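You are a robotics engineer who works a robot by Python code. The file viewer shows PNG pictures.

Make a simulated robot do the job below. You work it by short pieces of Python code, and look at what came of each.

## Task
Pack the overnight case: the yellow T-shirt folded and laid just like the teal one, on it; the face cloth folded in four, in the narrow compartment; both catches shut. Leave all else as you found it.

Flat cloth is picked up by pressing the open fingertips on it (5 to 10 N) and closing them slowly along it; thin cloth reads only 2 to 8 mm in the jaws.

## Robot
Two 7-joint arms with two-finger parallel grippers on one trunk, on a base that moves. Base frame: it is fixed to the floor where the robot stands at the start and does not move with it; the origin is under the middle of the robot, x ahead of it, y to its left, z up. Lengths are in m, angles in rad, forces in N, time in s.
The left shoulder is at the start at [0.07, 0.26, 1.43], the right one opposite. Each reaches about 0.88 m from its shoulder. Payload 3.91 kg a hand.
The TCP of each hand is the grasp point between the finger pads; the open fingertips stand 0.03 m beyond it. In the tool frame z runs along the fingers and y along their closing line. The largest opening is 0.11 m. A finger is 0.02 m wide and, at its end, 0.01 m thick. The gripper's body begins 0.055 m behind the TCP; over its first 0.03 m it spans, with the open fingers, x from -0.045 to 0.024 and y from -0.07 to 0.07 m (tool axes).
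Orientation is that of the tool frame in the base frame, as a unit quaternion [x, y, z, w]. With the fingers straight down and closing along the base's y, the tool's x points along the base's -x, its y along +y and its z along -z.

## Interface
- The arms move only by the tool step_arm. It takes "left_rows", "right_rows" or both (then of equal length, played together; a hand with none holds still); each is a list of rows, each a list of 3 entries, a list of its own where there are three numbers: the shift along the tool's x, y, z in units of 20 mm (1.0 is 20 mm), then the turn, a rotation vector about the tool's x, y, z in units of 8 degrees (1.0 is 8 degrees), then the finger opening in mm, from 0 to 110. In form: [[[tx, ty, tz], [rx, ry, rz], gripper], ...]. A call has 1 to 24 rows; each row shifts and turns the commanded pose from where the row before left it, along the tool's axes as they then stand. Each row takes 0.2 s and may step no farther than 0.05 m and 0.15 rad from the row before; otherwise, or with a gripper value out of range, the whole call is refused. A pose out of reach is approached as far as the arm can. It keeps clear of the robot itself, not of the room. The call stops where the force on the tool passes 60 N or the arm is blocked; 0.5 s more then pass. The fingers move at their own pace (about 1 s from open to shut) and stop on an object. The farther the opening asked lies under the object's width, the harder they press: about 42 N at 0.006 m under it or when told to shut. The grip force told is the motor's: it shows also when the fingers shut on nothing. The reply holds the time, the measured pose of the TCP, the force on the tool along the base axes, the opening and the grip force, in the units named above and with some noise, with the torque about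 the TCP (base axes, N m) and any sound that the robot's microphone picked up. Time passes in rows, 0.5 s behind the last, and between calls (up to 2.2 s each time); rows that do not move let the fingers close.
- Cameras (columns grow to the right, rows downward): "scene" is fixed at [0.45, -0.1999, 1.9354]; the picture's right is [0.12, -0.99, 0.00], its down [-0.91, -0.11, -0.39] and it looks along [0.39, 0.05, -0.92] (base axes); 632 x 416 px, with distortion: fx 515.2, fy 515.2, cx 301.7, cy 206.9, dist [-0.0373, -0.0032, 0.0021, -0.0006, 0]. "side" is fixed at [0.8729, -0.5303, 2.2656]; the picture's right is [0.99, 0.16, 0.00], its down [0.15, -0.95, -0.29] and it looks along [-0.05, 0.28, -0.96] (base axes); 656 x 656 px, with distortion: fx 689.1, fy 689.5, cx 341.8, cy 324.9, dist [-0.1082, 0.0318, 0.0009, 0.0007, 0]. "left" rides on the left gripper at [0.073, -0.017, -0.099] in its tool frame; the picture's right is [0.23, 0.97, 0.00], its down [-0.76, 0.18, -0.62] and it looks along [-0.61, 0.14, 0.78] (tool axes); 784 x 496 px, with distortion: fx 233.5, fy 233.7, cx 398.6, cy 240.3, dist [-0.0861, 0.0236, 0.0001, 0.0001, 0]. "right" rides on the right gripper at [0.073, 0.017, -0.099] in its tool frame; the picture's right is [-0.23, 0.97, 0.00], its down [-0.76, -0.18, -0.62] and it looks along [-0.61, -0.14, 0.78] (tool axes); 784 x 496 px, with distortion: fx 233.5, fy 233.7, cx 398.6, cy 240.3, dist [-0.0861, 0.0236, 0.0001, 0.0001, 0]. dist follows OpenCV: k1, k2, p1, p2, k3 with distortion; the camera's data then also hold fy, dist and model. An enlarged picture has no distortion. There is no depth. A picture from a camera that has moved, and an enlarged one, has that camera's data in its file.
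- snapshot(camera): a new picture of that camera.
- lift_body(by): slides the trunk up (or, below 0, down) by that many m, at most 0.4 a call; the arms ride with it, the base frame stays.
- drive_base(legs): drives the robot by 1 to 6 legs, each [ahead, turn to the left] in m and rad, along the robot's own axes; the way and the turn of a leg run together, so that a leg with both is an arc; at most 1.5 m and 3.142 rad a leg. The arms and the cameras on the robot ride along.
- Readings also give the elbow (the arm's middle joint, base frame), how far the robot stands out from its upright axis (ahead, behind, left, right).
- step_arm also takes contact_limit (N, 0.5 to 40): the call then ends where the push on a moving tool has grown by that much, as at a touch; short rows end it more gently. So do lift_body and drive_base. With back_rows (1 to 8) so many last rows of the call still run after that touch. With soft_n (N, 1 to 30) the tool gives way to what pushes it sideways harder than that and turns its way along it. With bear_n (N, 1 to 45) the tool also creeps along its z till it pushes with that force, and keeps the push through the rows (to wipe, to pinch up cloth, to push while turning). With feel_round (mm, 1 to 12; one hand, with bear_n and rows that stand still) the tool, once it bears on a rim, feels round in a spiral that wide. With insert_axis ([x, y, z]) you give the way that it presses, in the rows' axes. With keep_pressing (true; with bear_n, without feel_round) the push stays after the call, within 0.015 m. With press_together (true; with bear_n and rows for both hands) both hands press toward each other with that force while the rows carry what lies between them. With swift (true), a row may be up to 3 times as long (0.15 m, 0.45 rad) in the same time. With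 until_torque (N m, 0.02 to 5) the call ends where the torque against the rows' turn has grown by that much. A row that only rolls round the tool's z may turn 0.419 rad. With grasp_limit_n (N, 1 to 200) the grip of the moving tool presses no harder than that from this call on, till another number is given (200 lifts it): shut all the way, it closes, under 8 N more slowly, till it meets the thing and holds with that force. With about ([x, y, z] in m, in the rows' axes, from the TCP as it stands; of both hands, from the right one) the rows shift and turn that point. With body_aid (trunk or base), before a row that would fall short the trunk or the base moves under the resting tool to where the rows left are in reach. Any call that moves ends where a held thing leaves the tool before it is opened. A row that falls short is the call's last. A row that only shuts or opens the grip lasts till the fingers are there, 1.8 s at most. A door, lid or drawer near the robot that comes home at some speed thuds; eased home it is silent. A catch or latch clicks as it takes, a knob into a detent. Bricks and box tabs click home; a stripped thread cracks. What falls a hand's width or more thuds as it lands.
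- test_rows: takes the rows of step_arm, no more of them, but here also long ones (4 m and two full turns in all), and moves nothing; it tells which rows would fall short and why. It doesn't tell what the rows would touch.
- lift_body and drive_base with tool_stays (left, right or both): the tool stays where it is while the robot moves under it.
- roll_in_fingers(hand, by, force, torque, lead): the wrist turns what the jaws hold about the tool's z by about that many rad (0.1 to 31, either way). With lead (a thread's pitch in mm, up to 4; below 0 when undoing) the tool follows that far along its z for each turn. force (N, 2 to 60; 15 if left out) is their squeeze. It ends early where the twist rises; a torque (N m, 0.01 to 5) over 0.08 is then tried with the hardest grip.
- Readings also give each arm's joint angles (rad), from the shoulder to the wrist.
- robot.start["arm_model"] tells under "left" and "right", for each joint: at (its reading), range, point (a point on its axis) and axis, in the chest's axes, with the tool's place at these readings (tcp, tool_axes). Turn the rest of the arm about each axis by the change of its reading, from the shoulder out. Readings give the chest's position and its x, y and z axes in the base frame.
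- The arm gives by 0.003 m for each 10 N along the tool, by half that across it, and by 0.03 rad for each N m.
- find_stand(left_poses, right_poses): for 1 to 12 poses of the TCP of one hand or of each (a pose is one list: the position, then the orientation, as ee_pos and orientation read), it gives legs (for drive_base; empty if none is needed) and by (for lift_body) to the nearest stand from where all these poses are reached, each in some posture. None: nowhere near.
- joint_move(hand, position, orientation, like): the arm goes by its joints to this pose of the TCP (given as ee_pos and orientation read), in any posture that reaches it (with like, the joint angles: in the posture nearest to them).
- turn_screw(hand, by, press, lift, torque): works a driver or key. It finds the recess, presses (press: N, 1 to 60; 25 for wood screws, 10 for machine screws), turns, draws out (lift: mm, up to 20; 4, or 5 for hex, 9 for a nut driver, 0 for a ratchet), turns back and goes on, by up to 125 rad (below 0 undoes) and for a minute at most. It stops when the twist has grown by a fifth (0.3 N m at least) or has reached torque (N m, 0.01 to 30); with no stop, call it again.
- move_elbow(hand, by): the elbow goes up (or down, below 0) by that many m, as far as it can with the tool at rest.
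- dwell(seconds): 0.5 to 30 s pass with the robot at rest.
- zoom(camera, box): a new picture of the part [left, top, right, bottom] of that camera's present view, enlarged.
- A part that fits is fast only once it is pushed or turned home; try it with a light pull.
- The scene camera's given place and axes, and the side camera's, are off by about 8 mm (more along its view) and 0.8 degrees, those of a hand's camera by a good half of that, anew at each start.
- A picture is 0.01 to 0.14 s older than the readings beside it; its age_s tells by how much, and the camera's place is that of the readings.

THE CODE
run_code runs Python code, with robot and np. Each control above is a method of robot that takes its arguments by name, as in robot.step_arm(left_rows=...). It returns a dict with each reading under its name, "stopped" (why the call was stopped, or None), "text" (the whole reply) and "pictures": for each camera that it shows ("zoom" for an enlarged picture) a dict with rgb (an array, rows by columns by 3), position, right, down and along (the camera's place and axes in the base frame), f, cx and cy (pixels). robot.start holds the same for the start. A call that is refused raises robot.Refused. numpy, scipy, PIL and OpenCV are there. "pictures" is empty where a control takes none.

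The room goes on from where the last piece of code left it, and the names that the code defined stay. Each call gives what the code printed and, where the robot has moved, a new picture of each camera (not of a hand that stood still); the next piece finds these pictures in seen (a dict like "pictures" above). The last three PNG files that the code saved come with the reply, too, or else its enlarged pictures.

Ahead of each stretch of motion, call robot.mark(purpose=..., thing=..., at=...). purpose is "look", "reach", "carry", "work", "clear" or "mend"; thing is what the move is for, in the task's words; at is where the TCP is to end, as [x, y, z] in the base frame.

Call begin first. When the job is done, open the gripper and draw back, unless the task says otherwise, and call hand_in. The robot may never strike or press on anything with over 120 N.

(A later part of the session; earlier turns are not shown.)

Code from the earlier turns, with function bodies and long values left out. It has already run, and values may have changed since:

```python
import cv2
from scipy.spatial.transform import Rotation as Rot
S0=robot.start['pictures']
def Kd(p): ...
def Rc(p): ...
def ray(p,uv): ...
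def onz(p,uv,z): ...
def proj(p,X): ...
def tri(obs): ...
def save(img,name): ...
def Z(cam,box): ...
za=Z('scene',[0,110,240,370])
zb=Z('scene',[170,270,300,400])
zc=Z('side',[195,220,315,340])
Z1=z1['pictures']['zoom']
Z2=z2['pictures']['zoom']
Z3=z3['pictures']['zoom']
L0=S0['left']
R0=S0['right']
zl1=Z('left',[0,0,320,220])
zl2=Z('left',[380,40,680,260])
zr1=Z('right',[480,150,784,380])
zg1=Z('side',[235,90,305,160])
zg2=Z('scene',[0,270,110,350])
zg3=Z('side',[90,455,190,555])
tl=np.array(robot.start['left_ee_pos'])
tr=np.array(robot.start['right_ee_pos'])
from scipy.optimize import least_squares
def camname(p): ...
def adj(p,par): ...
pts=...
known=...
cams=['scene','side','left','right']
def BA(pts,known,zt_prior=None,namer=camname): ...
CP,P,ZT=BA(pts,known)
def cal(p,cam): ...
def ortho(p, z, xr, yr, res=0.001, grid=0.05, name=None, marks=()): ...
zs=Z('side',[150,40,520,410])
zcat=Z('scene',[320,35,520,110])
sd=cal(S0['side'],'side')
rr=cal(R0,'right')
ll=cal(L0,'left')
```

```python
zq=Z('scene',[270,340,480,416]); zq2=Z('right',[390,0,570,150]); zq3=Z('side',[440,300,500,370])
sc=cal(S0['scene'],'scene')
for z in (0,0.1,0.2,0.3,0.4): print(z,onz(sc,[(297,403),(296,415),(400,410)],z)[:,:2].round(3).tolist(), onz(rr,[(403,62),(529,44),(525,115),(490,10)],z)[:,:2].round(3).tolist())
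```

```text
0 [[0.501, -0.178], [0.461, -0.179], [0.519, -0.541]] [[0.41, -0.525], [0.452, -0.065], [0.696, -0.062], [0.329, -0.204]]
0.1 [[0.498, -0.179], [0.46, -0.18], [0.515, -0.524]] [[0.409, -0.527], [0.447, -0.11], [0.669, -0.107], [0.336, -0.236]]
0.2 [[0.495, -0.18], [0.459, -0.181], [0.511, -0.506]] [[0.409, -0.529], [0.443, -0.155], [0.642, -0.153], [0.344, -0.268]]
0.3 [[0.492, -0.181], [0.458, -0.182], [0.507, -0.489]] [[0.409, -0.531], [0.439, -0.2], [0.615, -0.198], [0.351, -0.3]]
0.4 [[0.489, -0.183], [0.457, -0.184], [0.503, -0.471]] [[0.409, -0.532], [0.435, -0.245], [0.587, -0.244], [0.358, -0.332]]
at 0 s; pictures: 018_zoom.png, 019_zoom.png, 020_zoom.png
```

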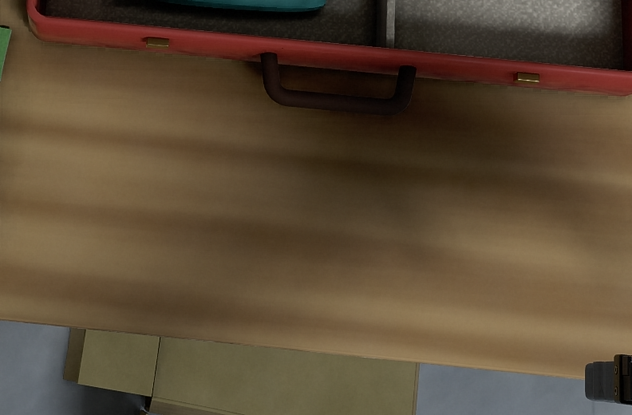

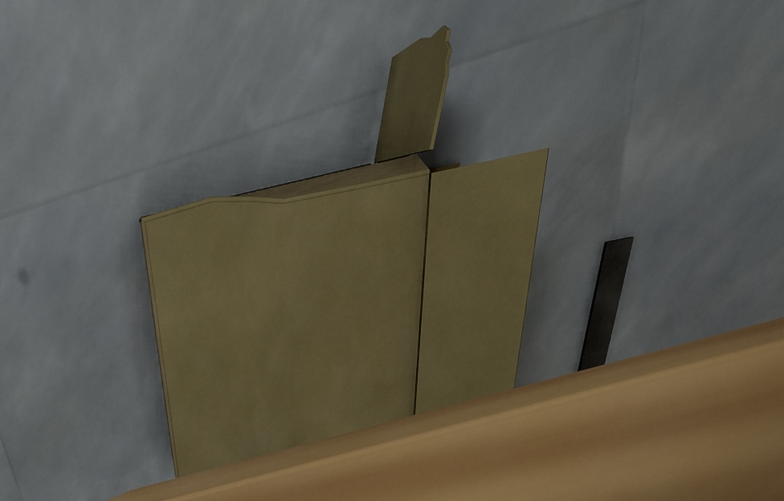

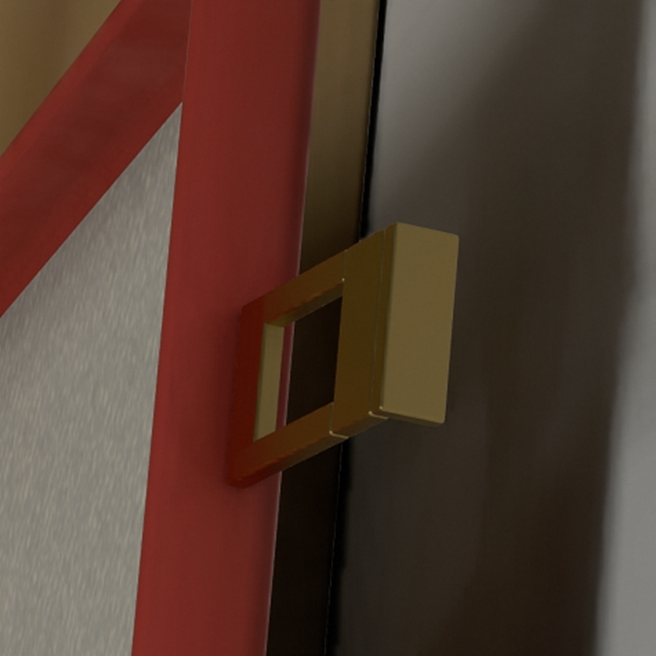

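```python
cS=lambda p:cal(p,'scene'); cD=lambda p:cal(p,'side'); cL=lambda p:cal(p,'left'); cR=lambda p:cal(p,'right')
print('carton flap corner',tri([(cS(zq),(79,382)),(cR(zq2),(549,148))]))
print('carton corner',tri([(cS(zq),(151,397)),(cR(zq2),(430,173))]))
print('hinge L', tri([(cD(Z1),(432,181)),(cS(Z2),(192,53))]))
print('hinge R', tri([(cD(Z1),(400,480)),(cS(Z2),(437,75))]))
print('catch R tip (left corner, inner)',tri([(cD(zq3),(396,226)),(cS(zcat),(536,183))]))
print('catch R tip (left corner, outer)',tri([(cD(zq3),(459,236)),(cS(zcat),(533,171))]))
print('catch R root left',tri([(cD(zq3),(243,306)),(cS(zcat),(505,270))]))
print('catch R root right',tri([(cD(zq3),(227,480)),(cS(zcat),(561,276))]))
print('keeper R',tri([(cD(Z1),(45,430)),(cS(Z2),(437,367))]))
for z in (0.87,0.875,0.88):
    print(z,'rim',onz(cD(Z1),[(113,40),(437,80),(385,593),(30,546)],z)[:,:2].round(3).tolist(),onz(cS(Z2),[(73,331),(103,52),(528,86),(540,368)],z)[:,:2].round(3).tolist())

AM=robot.start['arm_model']
def fk(hand,q):
    m=AM[hand]; R=np.eye(3); t=np.zeros(3); pts=[]; axs=[]
    for i in range(7):
        p=R@np.array(m['point'][i])+t; a=R@np.array(m['axis'][i]); a=a/np.linalg.norm(a)
        pts.append(p); axs.append(a)
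        Ri=Rot.from_rotvec(a*(q[i]-m['at'][i])).as_matrix()
        R=Ri@R; t=Ri@(t-p)+p
    return R@np.array(m['tcp'])+t, R@np.array(m['tool_axes']).T, np.array(pts), np.array(axs)
def ik(hand,pos,Rm,q0,iters=150):
    lo,hi=np.array(AM[hand]['range']).T; q=np.array(q0,float)
    for it in range(iters):
        p,R,pts,axs=fk(hand,q)
        e=np.r_[pos-p,0.3*Rot.from_matrix(Rm@R.T).as_rotvec()]
        if np.linalg.norm(e)<2e-4: break
        J=np.r_[np.cross(axs,p-pts).T,0.3*axs.T]
        w=np.ones(7)
        for k in range(2):
            Jw=J*w; dq=w*(Jw.T@np.linalg.solve(Jw@Jw.T+1e-4*np.eye(6),e))
            w=np.where(((q+dq<lo+0.03)&(dq<0))|((q+dq>hi-0.03)&(dq>0)),0.02,w)
        dq*=min(1,0.3/np.abs(dq).max())
        q=np.clip(q+dq,lo+0.02,hi-0.02)
    return q,np.linalg.norm(e),pts
def Rz(a): return Rot.from_euler('z',a).as_matrix()
def Rx(a): return Rot.from_euler('x',a).as_matrix()
def Ry(a): return Rot.from_euler('y',a).as_matrix()
RD=np.diag([-1.,1,-1]); rad=np.radians
def ori(yaw,tx=0,ty=0):
    # yaw about base z (deg) from the start orientation; tx: fingers point toward +x by tx deg; ty: toward +y
    return Ry(-rad(tx))@Rx(rad(ty))@Rz(rad(yaw))@RD
print(ori(0,30,0)[:,2],ori(0,0,30)[:,2],ori(-90))
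def ikw(hand,pos,Rm,base,q0=None):
    bx,by,bh,cz=base
    if q0 is None: q0=AM[hand]['at']
    q,e,pts=ik(hand,Rz(-bh)@(np.array(pos)-[bx,by,cz]),Rz(-bh)@Rm,q0)
    return q,e,pts@Rz(bh).T+[bx,by,cz]
```

```text
carton flap corner (array([ 0.4425, -0.185 ,  0.2735]), array([0.0018, 0.0018]))
carton corner (array([ 0.4379, -0.2605,  0.2059]), array([0.001, 0.001]))
hinge L (array([ 0.9756, -0.2123,  0.8754]), array([0.0003, 0.0003]))
hinge R (array([ 0.9821, -0.4716,  0.8721]), array([0.0008, 0.0008]))
catch R tip (left corner, inner) (array([ 0.9368, -0.3301,  1.4479]), array([0.0866, 0.0866]))
catch R tip (left corner, outer) (array([ 0.9451, -0.3298,  1.4457]), array([0.087, 0.087]))
catch R root left (array([ 0.9232, -0.3301,  1.4078]), array([0.0865, 0.0865]))
catch R root right (array([ 0.9232, -0.3533,  1.407 ]), array([0.0864, 0.0864]))
keeper R (array([ 0.6764, -0.4782,  0.8582]), array([0.0006, 0.0006]))
0.87 rim [[0.671, -0.127], [0.969, -0.117], [0.983, -0.563], [0.685, -0.573]] [[0.667, -0.126], [0.968, -0.118], [0.981, -0.568], [0.684, -0.573]]
0.875 rim [[0.672, -0.128], [0.968, -0.119], [0.982, -0.562], [0.685, -0.573]] [[0.666, -0.127], [0.966, -0.118], [0.979, -0.567], [0.683, -0.571]]
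0.88 rim [[0.672, -0.13], [0.968, -0.12], [0.982, -0.562], [0.686, -0.573]] [[0.665, -0.127], [0.963, -0.119], [0.976, -0.565], [0.682, -0.57]]
[ 0.5    0.    -0.866] [ 0.     0.5   -0.866] [[-0.  1.  0.]
 [ 1.  0.  0.]
 [ 0.  0. -1.]]
at 0 s; pictures: none, as the robot has not moved
```

```python
print('catch L tip inner',tri([(cD(zq3),(396,226)),(cS(zcat),(58,148))]))
print('catch L tip outer',tri([(cD(zq3),(459,236)),(cS(zcat),(59,135))]))
print('catch L tip outer r',tri([(cD(zq3),(444,423)),(cS(zcat),(118,139))]))
print('catch L root left',tri([(cD(zq3),(243,306)),(cS(zcat),(50,233))]))
print('catch L root right',tri([(cD(zq3),(227,480)),(cS(zcat),(106,238))]))
rng=np.random.default_rng(0)
def best_ik(hand,pos,Rm,base,n=8):
    lo,hi=np.array(AM[hand]['range']).T; out=[]
    for k in range(n):
        q0=np.array(AM[hand]['at'])+(rng.normal(0,0.5,7) if k else 0); q0=np.clip(q0,lo+.05,hi-.05)
        q,e,pts=ikw(hand,pos,Rm,base,q0)
        out.append((e>1e-3,-np.minimum(q-lo,hi-q).min() if e<=1e-3 else e,q,pts[3]))
    out.sort(key=lambda o:o[:2]); return out[0]
zt=0.835
poses={'L far':('left',(1.0,0.405,zt),ori(-90)),'R far':('right',(0.925,0.11,zt),ori(90)),
'L farend':('left',(0.70,0.41,zt+.01),ori(-90,35)),'R farend':('right',(0.77,0.11,zt+.01),ori(90,35)),
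'L near':('left',(0.53,0.39,zt),ori(-90)),'R near':('right',(0.62,0.10,zt),ori(90)),
'L nearend':('left',(0.83,0.40,zt+.01),ori(-90,-30)),'R nearend':('right',(0.76,0.10,zt+.01),ori(90,-30))}
for base in [(0.33,0.27,0,1.25),(0.36,0.28,0,1.25),(0.36,0.28,0,1.32)]:
    print(base)
    for n,(h,p,Rm) in poses.items():
        b=best_ik(h,p,Rm,base); print('  ',n,'FAIL' if b[0] else 'ok',round(b[1],3),b[2].round(2),b[3].round(2))
```

```text
catch L tip inner (array([ 1.0326, -0.1938,  1.2292]), array([0.0022, 0.0022]))
catch L tip outer (array([ 1.0434, -0.1933,  1.2271]), array([0.0024, 0.0024]))
catch L tip outer r (array([ 1.0442, -0.226 ,  1.2275]), array([0.0023, 0.0023]))
catch L root left (array([ 1.0164, -0.1945,  1.1745]), array([0.0019, 0.0019]))
catch L root right (array([ 1.0169, -0.2265,  1.1746]), array([0.0023, 0.0023]))
(0.33, 0.27, 0, 1.25)
   L far ok -0.337 [ 1.03 -0.06 -0.16  0.48 -0.99 -1.45 -0.45] [0.74 0.5  1.08]
   R far ok -0.093 [ 0.57 -0.1  -0.18  1.34  0.06 -1.91 -1.42] [0.63 0.05 0.95]
   L farend ok -0.189 [ 0.86  0.57 -1.91  2.32  0.39 -1.72 -0.1 ] [0.65 0.71 1.02]
   R farend ok -0.338 [ 0.76  0.56 -1.75  2.18  1.08 -1.62 -0.93] [ 0.63 -0.17  1.  ]
   L near FAIL 0.02 [-0.57 -0.38 -0.06  2.48 -0.86 -1.99 -0.93] [0.24 0.39 0.94]
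   R near FAIL 0.027 [ 0.77  0.55 -2.    2.42  1.45 -1.99 -1.02] [ 0.62 -0.16  1.  ]
   L nearend FAIL 0.037 [ 1.06 -0.33 -0.41  0.05  1.41 -1.99 -2.65] [0.72 0.4  1.1 ]
   R nearend FAIL 0.096 [ 1.   -0.06  0.41  0.05 -1.45 -1.99 -0.05] [0.73 0.02 1.07]
(0.36, 0.28, 0, 1.25)
   L far ok -0.27 [ 0.86 -0.13  0.05  0.78 -1.08 -1.71 -0.43] [0.73 0.49 1.03]
   R far ok -0.031 [ 0.49 -0.1  -0.13  1.48 -0.06 -1.98 -1.35] [0.63 0.06 0.93]
   L farend ok -0.148 [ 0.75  0.56 -1.79  2.37  0.09 -1.79  0.1 ] [0.65 0.71 1.  ]
   R farend ok -0.247 [ 0.94  0.6  -2.06  2.27  0.98 -1.62 -0.59] [ 0.69 -0.17  1.04]
   L near FAIL 0.014 [-0.64 -0.38 -0.1   2.49 -0.95 -1.99 -0.82] [0.24 0.4  0.95]
   R near FAIL 0.011 [ 0.81  0.54 -2.12  2.48  1.45 -1.99 -0.92] [ 0.66 -0.15  1.01]
   L nearend FAIL 0.057 [ 1.03 -0.14  0.41  0.05 -1.45 -1.99  0.02] [0.77 0.5  1.08]
   R nearend FAIL 0.119 [ 0.96 -0.05  0.41  0.05 -1.45 -1.99 -0.06] [0.76 0.03 1.06]
(0.36, 0.28, 0, 1.32)
   L far ok -0.353 [ 0.96 -0.05 -0.39  0.44 -0.97 -1.22 -0.37] [0.76 0.51 1.13]
   R far ok -0.235 [ 0.45 -0.08 -0.16  1.32 -0.01 -1.77 -1.38] [0.62 0.05 0.99]
   L farend ok -0.356 [ 0.4   0.51 -1.28  2.16 -0.91 -1.65  0.65] [0.57 0.7  1.01]
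   R farend ok -0.434 [ 0.57  0.65 -1.37  2.08 -0.51 -1.41  0.34] [ 0.61 -0.18  1.05]
   L near ok -0.125 [-0.55 -0.14 -0.24  2.29 -0.89 -1.88 -0.56] [0.26 0.48 0.99]
   R near ok -0.272 [ 1.19  0.34 -2.17  2.23 -1.19 -0.72  1.86] [ 0.76 -0.08  1.17]
   L nearend FAIL 0.021 [ 0.97 -0.12  0.13  0.05 -1.45 -1.71 -0.01] [0.76 0.5  1.13]
   R nearend FAIL 0.08 [ 0.89 -0.26 -0.31  0.05  1.45 -1.85 -2.76] [0.73 0.13 1.11]
at 0 s; pictures: none, as the robot has not moved
```

```python
poses={'L far':('left',(0.995,0.405,zt),ori(-90)),'R far':('right',(0.925,0.11,zt),ori(90)),
'L farend':('left',(0.70,0.41,zt+.01),ori(-90,30)),'R farend':('right',(0.77,0.11,zt+.01),ori(90,30)),
'L near':('left',(0.53,0.39,zt),ori(-90)),'R near':('right',(0.62,0.10,zt),ori(90)),
'L nearend':('left',(0.82,0.40,zt+.01),ori(-90,-20)),'R nearend':('right',(0.75,0.10,zt+.01),ori(90,-20))}
for bx in (0.33,0.37):
  for cz in (1.32,1.36,1.40):
    base=(bx,0.25,0,cz)
    print(base,[ (n,('F' if b[0] else '')+str(round(abs(b[1]),2))) for n,(h,p,Rm) in poses.items() for b in [best_ik(h,p,Rm,base,6)]])
def pq(p,Rm): return list(map(float,p))+list(map(float,Rot.from_matrix(Rm).as_quat()))
r=robot.find_stand(left_poses=[pq(p,Rm) for h,p,Rm in poses.values() if h=='left'],right_poses=[pq(p,Rm) for h,p,Rm in poses.values() if h=='right'])
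print(r)
```

```text
(0.33, 0.25, 0, 1.32) [('L far', '0.35'), ('R far', '0.3'), ('L farend', '0.27'), ('R farend', '0.54'), ('L near', '0.13'), ('R near', '0.07'), ('L nearend', '0.35'), ('R nearend', '0.08')]
(0.33, 0.25, 0, 1.36) [('L far', '0.15'), ('R far', '0.39'), ('L farend', '0.5'), ('R farend', '0.65'), ('L near', '0.27'), ('R near', '0.2'), ('L nearend', 'F0.0'), ('R nearend', 'F0.03')]
(0.33, 0.25, 0, 1.4) [('L far', 'F0.02'), ('R far', '0.37'), ('L farend', '0.61'), ('R farend', '0.65'), ('L near', '0.39'), ('R near', '0.26'), ('L nearend', '0.17'), ('R nearend', '0.05')]
(0.37, 0.25, 0, 1.32) [('L far', '0.38'), ('R far', '0.23'), ('L farend', '0.29'), ('R farend', '0.47'), ('L near', '0.17'), ('R near', '0.1'), ('L nearend', '0.26'), ('R nearend', 'F0.07')]
(0.37, 0.25, 0, 1.36) [('L far', '0.4'), ('R far', '0.31'), ('L farend', '0.42'), ('R farend', '0.46'), ('L near', '0.28'), ('R near', '0.23'), ('L nearend', 'F0.02'), ('R nearend', 'F0.03')]
(0.37, 0.25, 0, 1.4) [('L far', '0.22'), ('R far', '0.41'), ('L farend', '0.46'), ('R farend', '0.69'), ('L near', '0.4'), ('R near', '0.36'), ('L nearend', '0.08'), ('R nearend', 'F0.0')]
{'stopped': None, 'text': 'legs: [[0.0, 0.321], [0.4743, 0.0], [0.0, -0.321]]\nby: -0.1', 'legs': [[0.0, 0.321], [0.4743, 0.0], [0.0, -0.321]], 'by': -0.1, 'pictures': {}}
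at 0 s; pictures: scene, side
```

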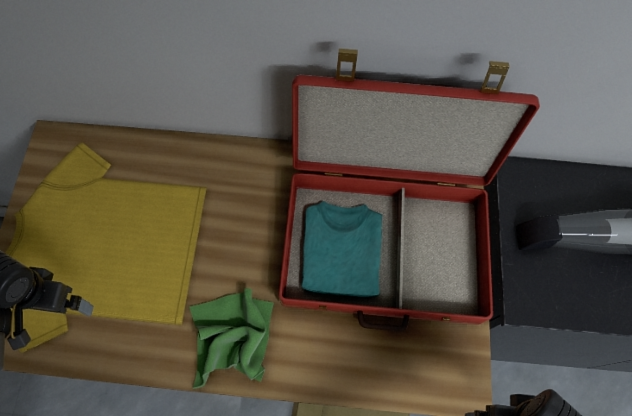

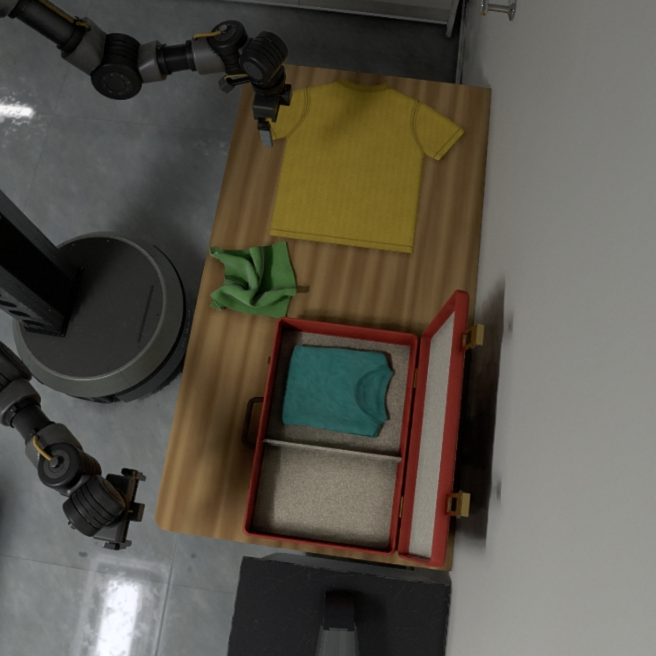

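```python
from scipy.spatial.transform import Slerp
from scipy.interpolate import PchipInterpolator, CubicSpline
ST=dict(robot.start)
def upd(r):
    global ST
    if 'left_ee_pos' in r or 'right_ee_pos' in r: ST.update({k:v for k,v in r.items()})
    return r
def pose(h): return np.array(ST[h+'_ee_pos'],float), Rot.from_quat(ST[h+'_orientation']).as_matrix()
GR={'left':110,'right':110}
def to_rows(h,traj,start=None):
    p,R=start if start is not None else pose(h); rows=[]
    for (p1,R1,g) in traj:
        d=R.T@(np.array(p1)-p)/0.02; w=Rot.from_matrix(R.T@R1).as_rotvec()/rad(8)
        rows.append([[float(x) for x in d],[float(x) for x in w],float(g)]); p,R=np.array(p1),R1
    return rows
def ease(n,kind='both'):
    t=np.arange(1,n+1)/n
    if kind=='both': return 0.5*t+0.5*(t*t*(3-2*t))
    if kind=='lin': return t
    if kind=='out': return 0.4*t+0.6*(1-(1-t)**2)
    if kind=='in': return 0.4*t+0.6*t*t
def path(h,wps,n,g=None,kind='both',start=None,rotw=0.3):
    # wps: list of (pos,R); smooth curve from the present pose through them
    p0,R0=start if start is not None else pose(h)
    Ps=np.array([p0]+[np.array(w[0],float) for w in wps]); Rs=Rot.from_matrix(np.array([R0]+[w[1] for w in wps]))
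    d=[max(np.linalg.norm(Ps[i+1]-Ps[i]),rotw*(Rs[i].inv()*Rs[i+1]).magnitude(),1e-4) for i in range(len(wps))]
    s=np.r_[0,np.cumsum(d)]; s/=s[-1]
    f=PchipInterpolator(s,Ps); sl=Slerp(s,Rs); ts=np.clip(ease(n,kind),0,1)
    g=GR[h] if g is None else g
    gs=g if np.ndim(g) else [g]*n
    return [(f(t),sl(t).as_matrix(),gg) for t,gg in zip(ts,gs)]
def chk(rows):
    return round(max(np.linalg.norm(r[0])*0.02 for r in rows),3),round(max(np.linalg.norm(r[1])*rad(8) for r in rows),3)
def args(L,R):
    a={}
    if L is not None: a['left_rows']=to_rows('left',L)
    if R is not None: a['right_rows']=to_rows('right',R)
    return a
def test(L=None,R=None):
    a=args(L,R); print({k:chk(v) for k,v in a.items()}); t=robot.test_rows(**a); print(t['text']); return t
def show(r=None):
    r=r or ST
    print('t',r.get('time_s'),'stopped',r.get('stopped'),'base',r.get('robot x, y, heading'),'chest z',r.get('chest position',[0,0,0])[2])
    for h in ('left','right'):
        if h+'_ee_pos' in r:
            R=Rot.from_quat(r[h+'_orientation']).as_matrix()
            print(' ',h,r[h+'_ee_pos'],'z',R[:,2].round(2),'y',R[:,1].round(2),'F',r[h+'_force'],'w',r[h+'_width'],'gf',r[h+'_gripper_force'],'elb',r[h+'_elbow'],'q',r[h+'_joint angles'])
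    std=('time_s','left_','right_','trunk travel','robot x','stands out','chest')
    for l in r['text'].split('\n'):
        if not l.startswith(std): print('  >',l)
def go(L=None,R=None,quiet=False,**kw):
    r=upd(robot.step_arm(**args(L,R),**kw))
    if L is not None: GR['left']=L[-1][2]
    if R is not None: GR['right']=R[-1][2]
    if not quiet or r['stopped']: show(r)
    return r
n=14
L=path('left',[((0.53,0.14,1.04),ori(-90))],n,g=32)
R=path('right',[((0.49,-0.17,1.04),ori(90))],n,g=32)
test(L,R)
```

```text
{'left_rows': (np.float64(0.015), np.float64(0.14)), 'right_rows': (np.float64(0.036), np.float64(0.14))}
left hand would fall short: row 2, 3, 4, 5, 6, 7, 8, 9, 10, 11, 12, 13, 14 (row 2: the arm would meet the robot's body; short by 0.005 m and 0.052 rad; another posture of the arm reaches the last pose; with body_aid the robot looks for a place from which the rows are in reach)
right hand would fall short: row 7, 8, 9, 10, 11, 13 (row 7: joint 6 at its end (1 is at the shoulder); short by 0.036 m and 0.14 rad; another posture of the arm reaches the last pose; with body_aid the robot looks for a place from which the rows are in reach)
at 0 s; pictures: scene, side
```

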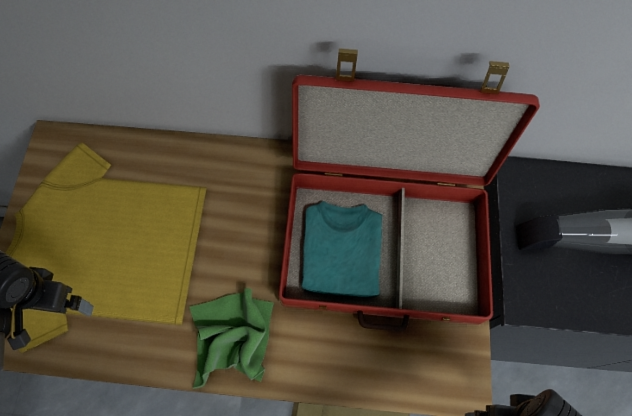

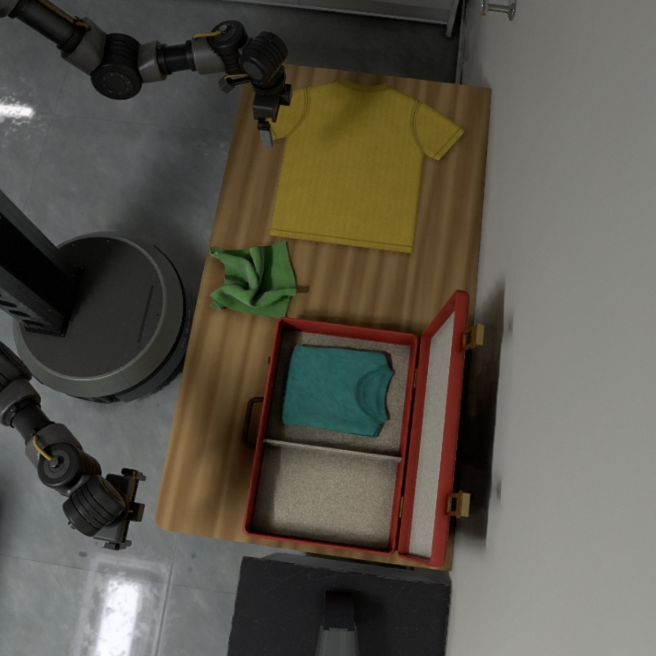

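```python
def tq(L=None,R=None):
    return robot.test_rows(**args(L,R))['text'].replace('; with body_aid the robot looks for a place from which the rows are in reach','')
for nm,L in {
 'yaw-90 same place':path('left',[((0.59,0.29,0.979),ori(-90))],14),
 'yaw+90 same place':path('left',[((0.59,0.29,0.979),ori(90))],14),
 'low -90':path('left',[((0.55,0.14,0.94),ori(-90))],14),
 'low +90':path('left',[((0.55,0.14,0.94),ori(90))],14),
 'tilt -90':path('left',[((0.62,0.14,1.03),ori(-90,20))],14),
 'tilt +90':path('left',[((0.62,0.14,1.03),ori(90,20))],14),
 }.items(): print(nm,':',tq(L))
for nm,R in {
 'low 90':path('right',[((0.53,-0.17,0.95),ori(90))],14),
 'low -90':path('right',[((0.53,-0.17,0.95),ori(-90))],14),
 'tilt 90':path('right',[((0.57,-0.17,1.03),ori(90,20))],14),
 'tilt -90':path('right',[((0.57,-0.17,1.03),ori(-90,20))],14),
 }.items(): print(nm,':',tq(None,R))
```

```text
yaw-90 same place : left hand would fall short: row 3, 4, 5, 6, 7, 8, 9, 10, 11, 12, 13, 14 (row 3: the arm would meet the robot's body; short by 0.0 m and 0.052 rad; another posture of the arm reaches the last pose)
yaw+90 same place : every row is in reach
low -90 : left hand would fall short: row 4, 5, 6 (row 4: the arm would meet the robot's body; short by 0.012 m and 0.122 rad; another posture of the arm reaches the last pose)
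low +90 : every row is in reach
tilt -90 : left hand would fall short: row 4, 5, 6 (row 4: the arm would meet the robot's body; short by 0.005 m and 0.052 rad; another posture of the arm reaches the last pose)
tilt +90 : every row is in reach
low 90 : every row is in reach
low -90 : right hand would fall short: row 3, 4, 5, 6, 7, 8, 9, 10, 11, 12, 13, 14 (row 3: the arm would meet the robot's body; short by 0.009 m and 0.035 rad; another posture of the arm reaches the last pose)
tilt 90 : every row is in reach
tilt -90 : right hand would fall short: row 3, 4, 5, 6, 7, 8, 9, 10, 11, 12, 13, 14 (row 3: the arm would meet the robot's body; short by 0.009 m and 0.035 rad; another posture of the arm reaches the last pose)
at 0 s; pictures: scene, side
```

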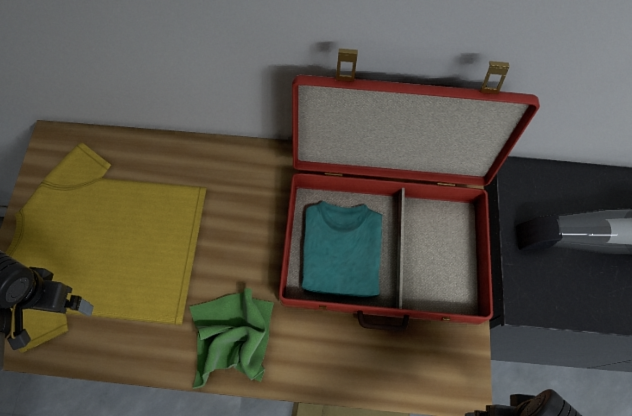

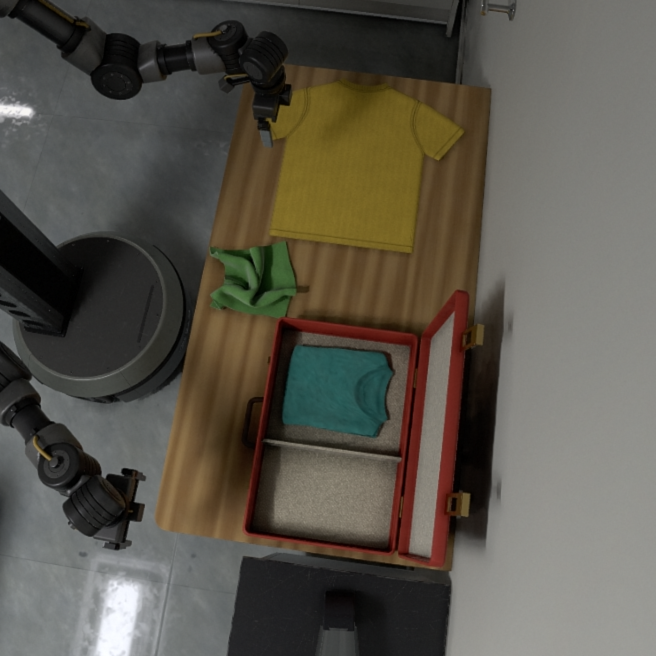

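```python
def curbase():
    b=ST['robot x, y, heading']; return (b[0],b[1],b[2],ST['chest position'][2])
def tobase(p,Rm,fut):
    c=curbase(); Rr=Rz(c[2]-fut[2])
    return Rr@(np.array(p,float)-[fut[0],fut[1],fut[3]])+[c[0],c[1],c[3]], Rr@Rm
def rehearse(Ls,Rs,fut):
    f=lambda S:None if S is None else [(*tobase(s[0],s[1],s[2] if len(s)>2 else fut),30) for s in S]
    try: return tq(f(Ls),f(Rs))
    except robot.Refused as e: return 'refused '+str(e)
zt=0.835
def seq(ly,ry,t1=30,t2=-15):
    Ls=[((0.90,0.42,0.90),ori(ly)),((0.99,0.412,zt),ori(ly)),((0.86,0.41,0.94),ori(ly,t1/2)),((0.72,0.41,0.845),ori(ly,t1)),((0.62,0.40,0.88),ori(ly,10)),((0.535,0.395,zt),ori(ly)),((0.67,0.40,0.94),ori(ly,t2/2)),((0.81,0.405,0.845),ori(ly,t2)),((0.86,0.405,0.87),ori(ly,t2))]
    Rs=[((0.86,0.11,0.90),ori(ry)),((0.915,0.108,zt),ori(ry)),((0.86,0.108,0.87),ori(ry,t1/2)),((0.81,0.108,0.845),ori(ry,t1)),((0.70,0.10,0.88),ori(ry,10)),((0.628,0.10,zt),ori(ry)),((0.68,0.10,0.87),ori(ry,t2/2)),((0.725,0.10,0.845),ori(ry,t2)),((0.78,0.10,0.87),ori(ry,t2))]
    return Ls,Rs
for fut in [(0.35,0.28,0,1.35),(0.35,0.28,0,1.38),(0.36,0.22,0,1.36),(0.37,0.28,0,1.39)]:
    print(fut,rehearse(*seq(90,90),fut))
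```

```text
(0.35, 0.28, 0, 1.35) left hand would fall short: row 7, 8, 9 (row 7: joint 6 at its end (1 is at the shoulder); short by 0.098 m and 0.087 rad; another posture of the arm reaches the last pose)
right hand would fall short: row 7, 8, 9 (row 7: joint 6 at its end (1 is at the shoulder); short by 0.017 m and 0.035 rad; another posture of the arm reaches the last pose)
(0.35, 0.28, 0, 1.38) left hand would fall short: row 7, 8 (row 7: joint 6 at its end (1 is at the shoulder); short by 0.07 m and 0.052 rad; another posture of the arm reaches the last pose)
right hand would fall short: row 9 (row 9: joint 6 at its end (1 is at the shoulder); short by 0.054 m and 0.0 rad; another posture of the arm reaches the last pose)
(0.36, 0.22, 0, 1.36) left hand would fall short: row 7, 8, 9 (row 7: joint 6 at its end (1 is at the shoulder); short by 0.084 m and 0.07 rad; another posture of the arm reaches the last pose)
right hand would fall short: row 7, 8, 9 (row 7: joint 6 at its end (1 is at the shoulder); short by 0.008 m and 0.017 rad; another posture of the arm reaches the last pose)
(0.37, 0.28, 0, 1.39) left hand would fall short: row 7, 8 (row 7: joint 6 at its end (1 is at the shoulder); short by 0.053 m and 0.052 rad; another posture of the arm reaches the last pose)
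right hand would fall short: row 9 (row 9: joint 6 at its end (1 is at the shoulder); short by 0.029 m and 0.0 rad; another posture of the arm reaches the last pose)
at 0 s; pictures: scene, side
```

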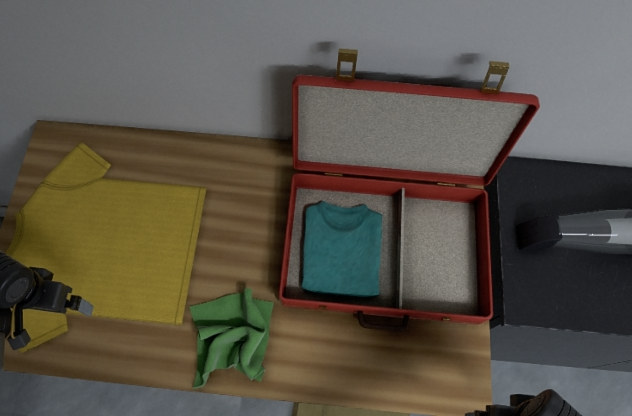

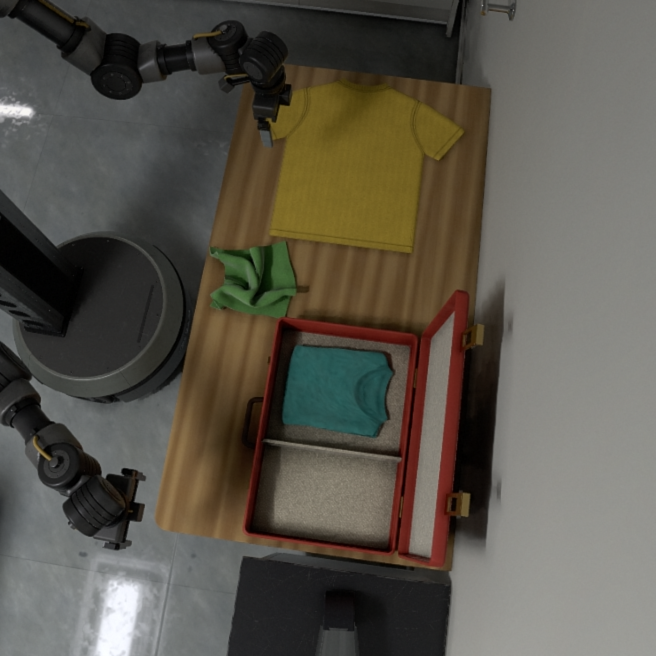

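```python
for fut in [(0.38,0.27,0,1.41),(0.39,0.27,0,1.43),(0.38,0.24,0,1.40)]:
    print(fut,rehearse(*seq(90,90,30,-10),fut))
Ls,Rs=seq(90,90,30,-15)
f1=(0.36,0.27,0,1.38); f2=(0.36,0.27,0,1.43)
Ls=[s+((f1 if i<5 else f2),) for i,s in enumerate(Ls)]; Rs=[s+((f1 if i<5 else f2),) for i,s in enumerate(Rs)]
print('two heights',rehearse(Ls,Rs,f1))
```

```text
(0.38, 0.27, 0, 1.41) left hand would fall short: row 7 (row 7: joint 6 at its end (1 is at the shoulder); short by 0.02 m and 0.017 rad; another posture of the arm reaches the last pose)
(0.39, 0.27, 0, 1.43) every row is in reach
(0.38, 0.24, 0, 1.4) left hand would fall short: row 7, 8 (row 7: joint 6 at its end (1 is at the shoulder); short by 0.031 m and 0.017 rad; another posture of the arm reaches the last pose)
two heights left hand would fall short: row 7 (row 7: joint 6 at its end (1 is at the shoulder); short by 0.01 m and 0.017 rad; another posture of the arm reaches the last pose)
at 0 s; pictures: scene, side
```

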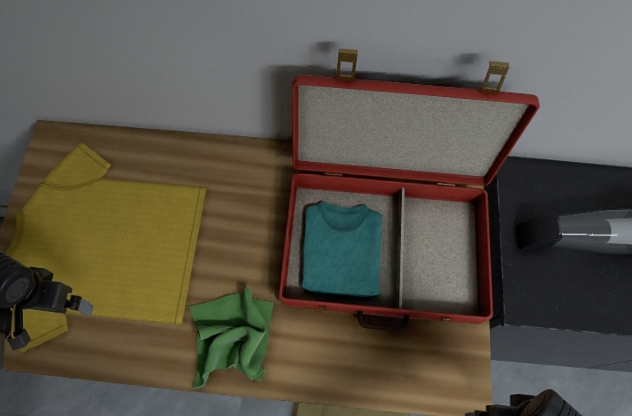

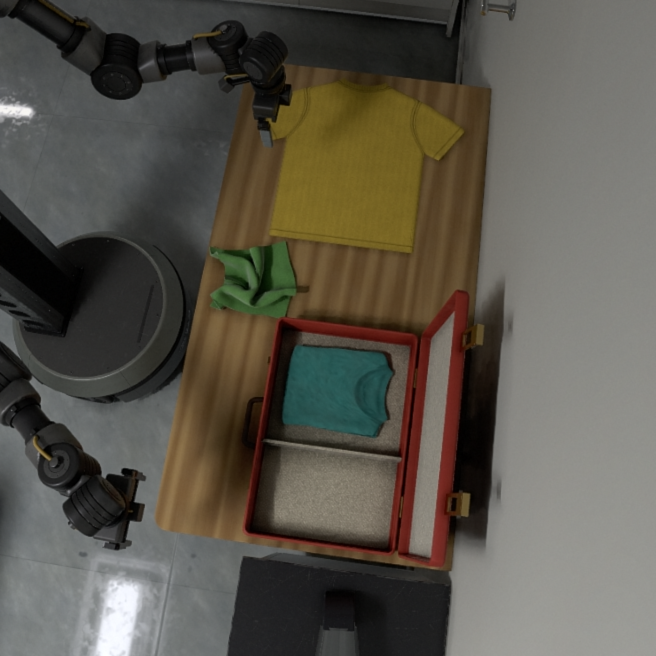

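```python
print(rehearse(*seq(90,90,30,-10),(0.39,0.29,0,1.43)))
n=14
L=path('left',[((0.55,0.13,0.93),ori(90))],n,g=32)
R=path('right',[((0.49,-0.18,0.93),ori(90))],n,g=32)
t=tq(L,R); print(t)
if t.startswith('every'):
    robot.mark(purpose='reach',thing='yellow T-shirt',at=[0.94,0.42,0.93])
    go(L,R)
    a=np.arctan2(0.29,0.392); d=np.hypot(0.29,0.392)
    r=upd(robot.drive_base(legs=[[0,a],[d,0],[0,-a]])); show(r)
```

```text
every row is in reach
every row is in reach
t 3.3 stopped None base [-0.0021, -0.0001, 0.0] chest z 1.4299
  left [0.55, 0.13, 0.9307] z [-0.  0. -1.] y [-1. -0.  0.] F [-0.5, -0.3, 0.0] w 0.032 gf 0.0 elb [0.252, 0.212, 1.1] q [0.424, -0.103, -0.291, 1.302, 0.161, -1.74, 1.721]
  right [0.4902, -0.1799, 0.9302] z [-0. -0. -1.] y [-1. -0.  0.] F [0.0, 0.0, 0.1] w 0.0324 gf 0.1 elb [0.191, -0.215, 1.073] q [0.243, -0.119, 0.003, 1.574, -0.442, -1.845, -1.121]
  > left joints allow a turn about the tool's z of: [5.934, -2.269]
  > right joints allow a turn about the tool's z of: [0.524, -0.698]
t 10.0 stopped None base [0.3902, 0.2897, -0.0] chest z 1.4299
  left [0.942, 0.4189, 0.9304] z [-0.  0. -1.] y [-1.  0.  0.] F [-0.5, -0.2, 0.2] w 0.032 gf 0.1 elb [0.644, 0.502, 1.1] q [0.424, -0.103, -0.291, 1.302, 0.162, -1.74, 1.719]
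  right [0.882, 0.1088, 0.9297] z [-0.  0. -1.] y [-1. -0.  0.] F [0.1, 0.0, 0.0] w 0.0324 gf 0.0 elb [0.582, 0.074, 1.073] q [0.243, -0.119, 0.005, 1.574, -0.44, -1.843, -1.122]
at 10 s; pictures: scene, right, left, side
```

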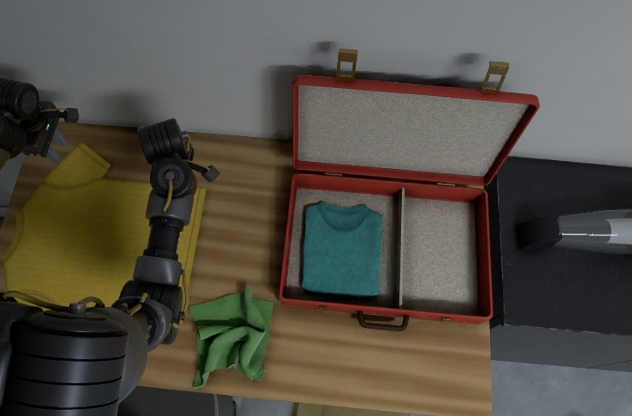

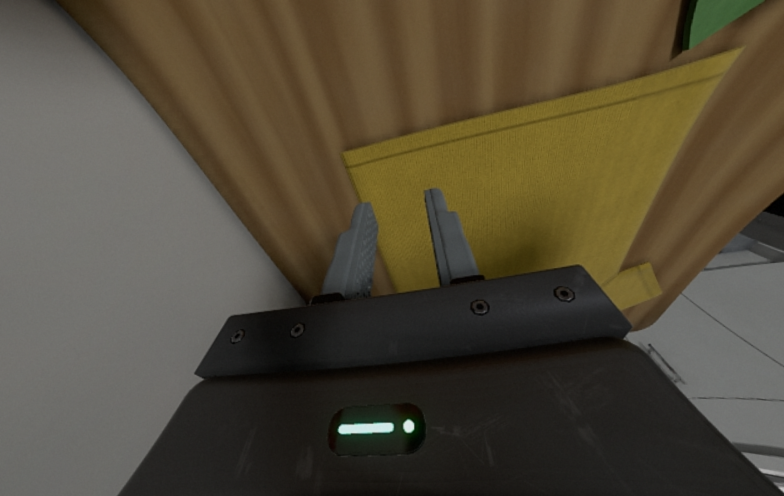

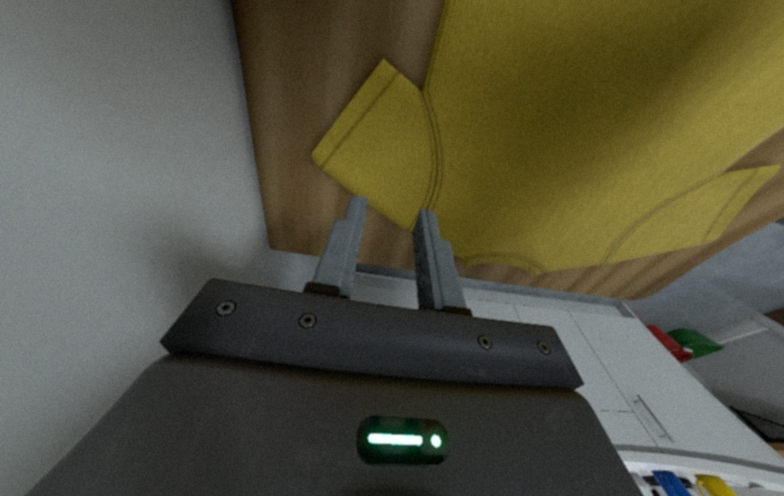

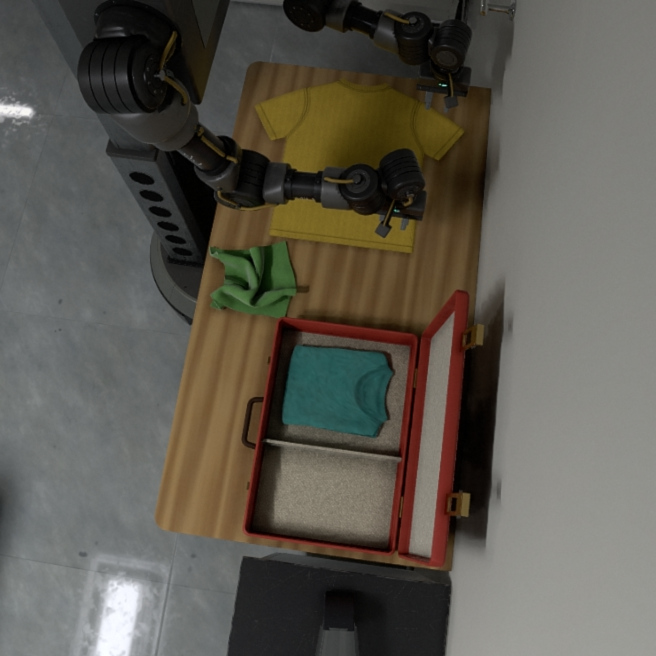

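```python
def Z(cam,box):
    p=robot.zoom(camera=cam,box=box)['pictures']['zoom']; p['cam']=cam; return p
def snap(cam):
    p=robot.snapshot(camera=cam)['pictures'][cam]; p['cam']=cam; return p
def namer(p): return p.get('cam') or camname(p)
def C(p,cam=None): return cal(p,cam or namer(p))
A_L=dict(seen['left'],cam='left'); A_R=dict(seen['right'],cam='right')
a1=Z('left',[280,40,520,260]); a2=Z('right',[310,110,490,240]); a3=Z('right',[620,10,784,130])
for nm,z in (('a1',a1),('a2',a2),('a3',a3)):
    print(nm,{k:proj(C(z),P[k])[0].round(0).tolist() for k in ('hemN','hemF','pitF','cufLF','cufTF','shF','c1')})
```

```text
a1 {'hemN': [3284.0, -1549.0], 'hemF': [1783.0, -5612.0], 'pitF': [451.0, 113.0], 'cufLF': [357.0, 38.0], 'cufTF': [196.0, 267.0], 'shF': [419.0, 437.0], 'c1': [3695.0, -2178.0]}
a2 {'hemN': [1731.0, -275.0], 'hemF': [153.0, 165.0], 'pitF': [401.0, 757.0], 'cufLF': [308.0, 752.0], 'cufTF': [254.0, 874.0], 'shF': [511.0, 910.0], 'c1': [1537.0, -276.0]}
a3 {'hemN': [552.0, 148.0], 'hemF': [-1029.0, 589.0], 'pitF': [-781.0, 1182.0], 'cufLF': [-874.0, 1177.0], 'cufTF': [-928.0, 1299.0], 'shF': [-670.0, 1335.0], 'c1': [357.0, 147.0]}
at 10 s; pictures: 051_zoom.png, 052_zoom.png, 053_zoom.png
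```

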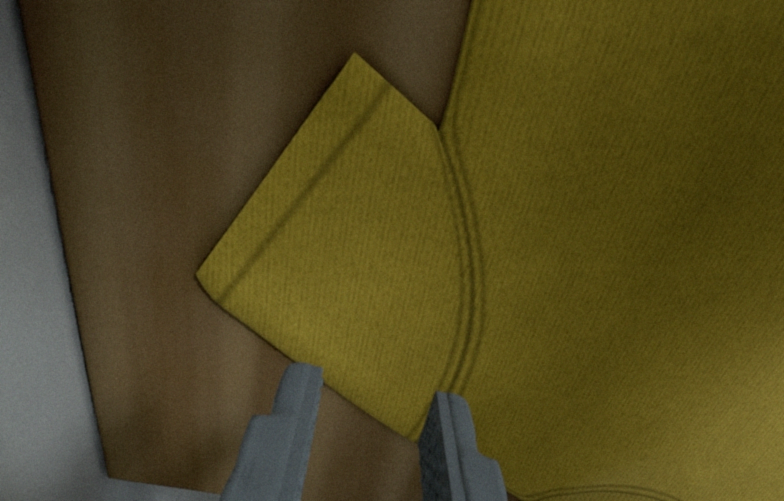

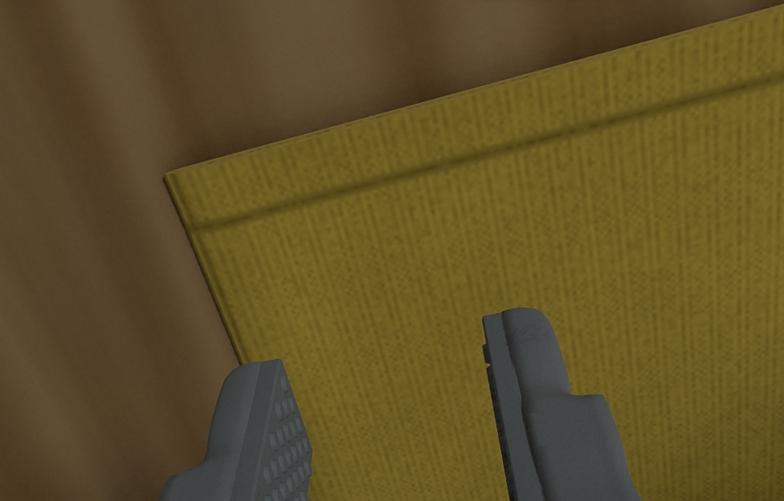

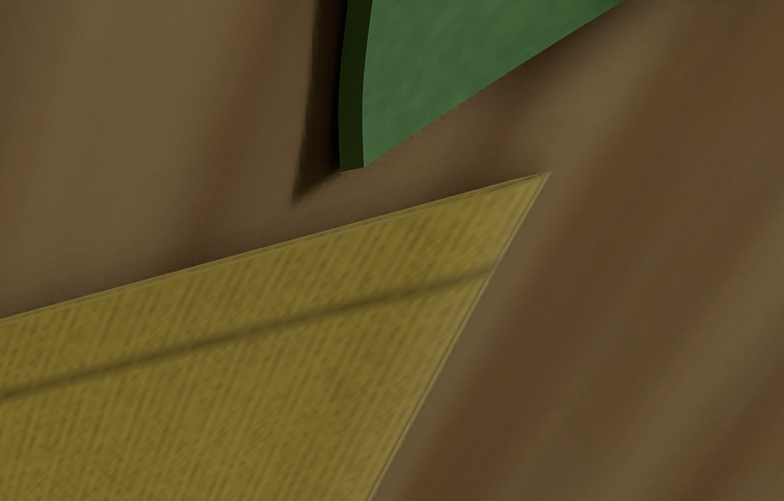

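```python
pts['pitF'][0].append((a1,(439,129))); pts['cufLF'][0].append((a1,(354,52))); pts['cufTF'][0].append((a1,(195,274)))
pts['hemF'][0].append((a2,(165,176))); pts['hemN'][0].append((a3,(550,173))); pts['c1'][0].append((a3,(362,167)))
pts['cufTN'][0].append((A_L,(780,166))); pts['cufLN'][0].append((A_R,(651,263)))
CP,P,ZT=BA(pts,known,namer=namer)
for z in (0.800,0.805,0.81):
    print(z,onz(C(a1),[(439,129),(354,52),(195,274)],z)[:,:2].round(4).tolist(),onz(C(a2),(165,176),z)[:2],onz(C(a3),(550,173),z)[:2])
```

```text
cost 167.0045111017519 zt 0.8082425789034101 0.002555923067092428
scene [-0.0635 -0.0299  0.1914] [ 0.0009  0.0119 -0.0063]
side [-0.0898  0.1176 -0.1666] [-0.0018 -0.0023  0.0065]
left [ 0.0848 -1.3996  0.0503] [ 0.0077 -0.0035  0.0016]
right [-0.0259  0.1731  0.1519] [-0.0021  0.0003 -0.0061]
hemN [0.6055 0.0829 0.8092] [0.0011 0.0008 0.0025]
hemF [0.9359 0.0904 0.8097] [0.0016 0.0015 0.0027]
pitF [0.9325 0.3572 0.8092] [0.0014 0.0012 0.0028]
cufLF [0.967  0.3424 0.8096] [0.0013 0.0011 0.0027]
cufTF [1.0218 0.4306 0.8103] [0.0013 0.0014 0.0027]
shF [0.9009 0.4981 0.8102] [0.002  0.0022 0.0027]
pitN [0.597  0.341  0.8106] [0.0012 0.0013 0.0027]
cufLN [0.5634 0.3252 0.8113] [0.0011 0.0013 0.0027]
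cufTN [0.5078 0.4022 0.8227] [0.0017 0.0019 0.0048]
shN [0.6219 0.4816 0.81  ] [0.0017 0.0032 0.0027]
c1 [0.6453 0.073  0.8121] [0.0013 0.0009 0.0026]
c2 [ 0.6783 -0.109   0.8076] [0.0015 0.0017 0.0029]
c3 [0.4801 0.0302 0.819 ] [0.0014 0.0022 0.0074]
c4 [ 0.5092 -0.1069  0.8126] [0.0014 0.0017 0.007 ]
ridge [ 0.6941 -0.045   0.8401] [0.0015 0.0018 0.0063]
keepL [ 0.6697 -0.2169  0.8585] [0.0014 0.0014 0.0027]
divF [ 0.9697 -0.3754  0.8491] [0.0023 0.0017 0.0067]
divN [ 0.6888 -0.3829  0.8443] [0.0017 0.0016 0.0067]
tcL [ 0.9318 -0.1895  0.8154] [0.0022 0.0018 0.0067]
tcR [ 0.9354 -0.2916  0.8128] [0.0022 0.0017 0.0068]
tsR [ 0.9151 -0.3346  0.8127] [0.0022 0.0017 0.007 ]
0.8 [[0.9323, 0.3584], [0.9677, 0.3428], [1.025, 0.4348]] [0.9389 0.0927] [0.5948 0.0852]
0.805 [[0.9327, 0.358], [0.9674, 0.3428], [1.0234, 0.4328]] [0.9374 0.0913] [0.6006 0.084 ]
0.81 [[0.9331, 0.3577], [0.967, 0.3428], [1.0218, 0.4307]] [0.9358 0.09  ] [0.6065 0.0829]
at 10 s; pictures: none, as the robot has not moved
```

```python
pts['cufTN'][0].pop(); pts['cufLN'][0].pop()
CP,P,ZT=BA(pts,known,namer=namer)
for z in (0.800,0.805,0.81):
    print(z,onz(C(a1),[(439,129),(354,52),(195,274)],z)[:,:2].round(4).tolist(),onz(C(a2),(165,176),z)[:2],onz(C(a3),(550,173),z)[:2])
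o=ortho(C(A_L),ZT+0.002,(0.48,1.08),(0.25,0.58),0.0006,name='o1.png',marks=[P[k] for k in P])
```

```text
cost 11.573923315355337 zt 0.8012965510054008 0.002374403217542272
scene [-0.5137 -0.058   0.2071] [ 0.0019  0.004  -0.007 ]
side [-0.0374  0.0231 -0.0349] [0.0005 0.0003 0.0077]
left [0.0839 0.1513 0.131 ] [ 0.0039 -0.0032 -0.0031]
right [-0.0677  0.149  -0.0261] [-0.0017 -0.0012 -0.002 ]
hemN [0.6055 0.0838 0.8039] [0.001  0.0008 0.0023]
hemF [0.9369 0.0925 0.8031] [0.0016 0.0014 0.0025]
pitF [0.9311 0.3551 0.8029] [0.0011 0.001  0.0025]
cufLF [0.9673 0.3402 0.8033] [0.0011 0.001  0.0025]
cufTF [1.0227 0.4326 0.8034] [0.0012 0.0013 0.0026]
shF [0.9019 0.5014 0.8032] [0.0019 0.0021 0.0026]
pitN [0.5966 0.3458 0.8034] [0.0011 0.0012 0.0025]
cufLN [0.5624 0.3296 0.8034] [0.0011 0.0012 0.0026]
cufTN [0.5039 0.4188 0.8033] [0.0012 0.0017 0.0026]
shN [0.6208 0.4945 0.8031] [0.0016 0.0021 0.0026]
c1 [0.646  0.0741 0.8079] [0.0011 0.0008 0.0024]
c2 [ 0.6783 -0.1092  0.8025] [0.0014 0.0017 0.0027]
c3 [0.4787 0.0316 0.8133] [0.0014 0.0022 0.0073]
c4 [ 0.508  -0.1066  0.8083] [0.0014 0.0017 0.007 ]
ridge [ 0.6938 -0.0448  0.8362] [0.0015 0.0018 0.0063]
keepL [ 0.6696 -0.2175  0.8541] [0.0013 0.0013 0.0025]
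divF [ 0.9693 -0.3763  0.8464] [0.0022 0.0017 0.0067]
divN [ 0.6881 -0.3837  0.843 ] [0.0016 0.0016 0.0066]
tcL [ 0.9316 -0.19    0.8116] [0.0021 0.0018 0.0067]
tcR [ 0.935  -0.2924  0.8095] [0.0022 0.0017 0.0068]
tsR [ 0.9146 -0.3355  0.8098] [0.0022 0.0017 0.0071]
0.8 [[0.931, 0.3555], [0.9674, 0.3402], [1.0235, 0.4339]] [0.9379 0.0933] [0.6007 0.085 ]
0.805 [[0.9316, 0.3552], [0.9671, 0.3402], [1.0221, 0.4318]] [0.9364 0.092 ] [0.6065 0.0839]
0.81 [[0.9321, 0.3548], [0.9669, 0.3402], [1.0206, 0.4298]] [0.9348 0.0906] [0.6123 0.0827]
at 10 s; pictures: o1.png
```

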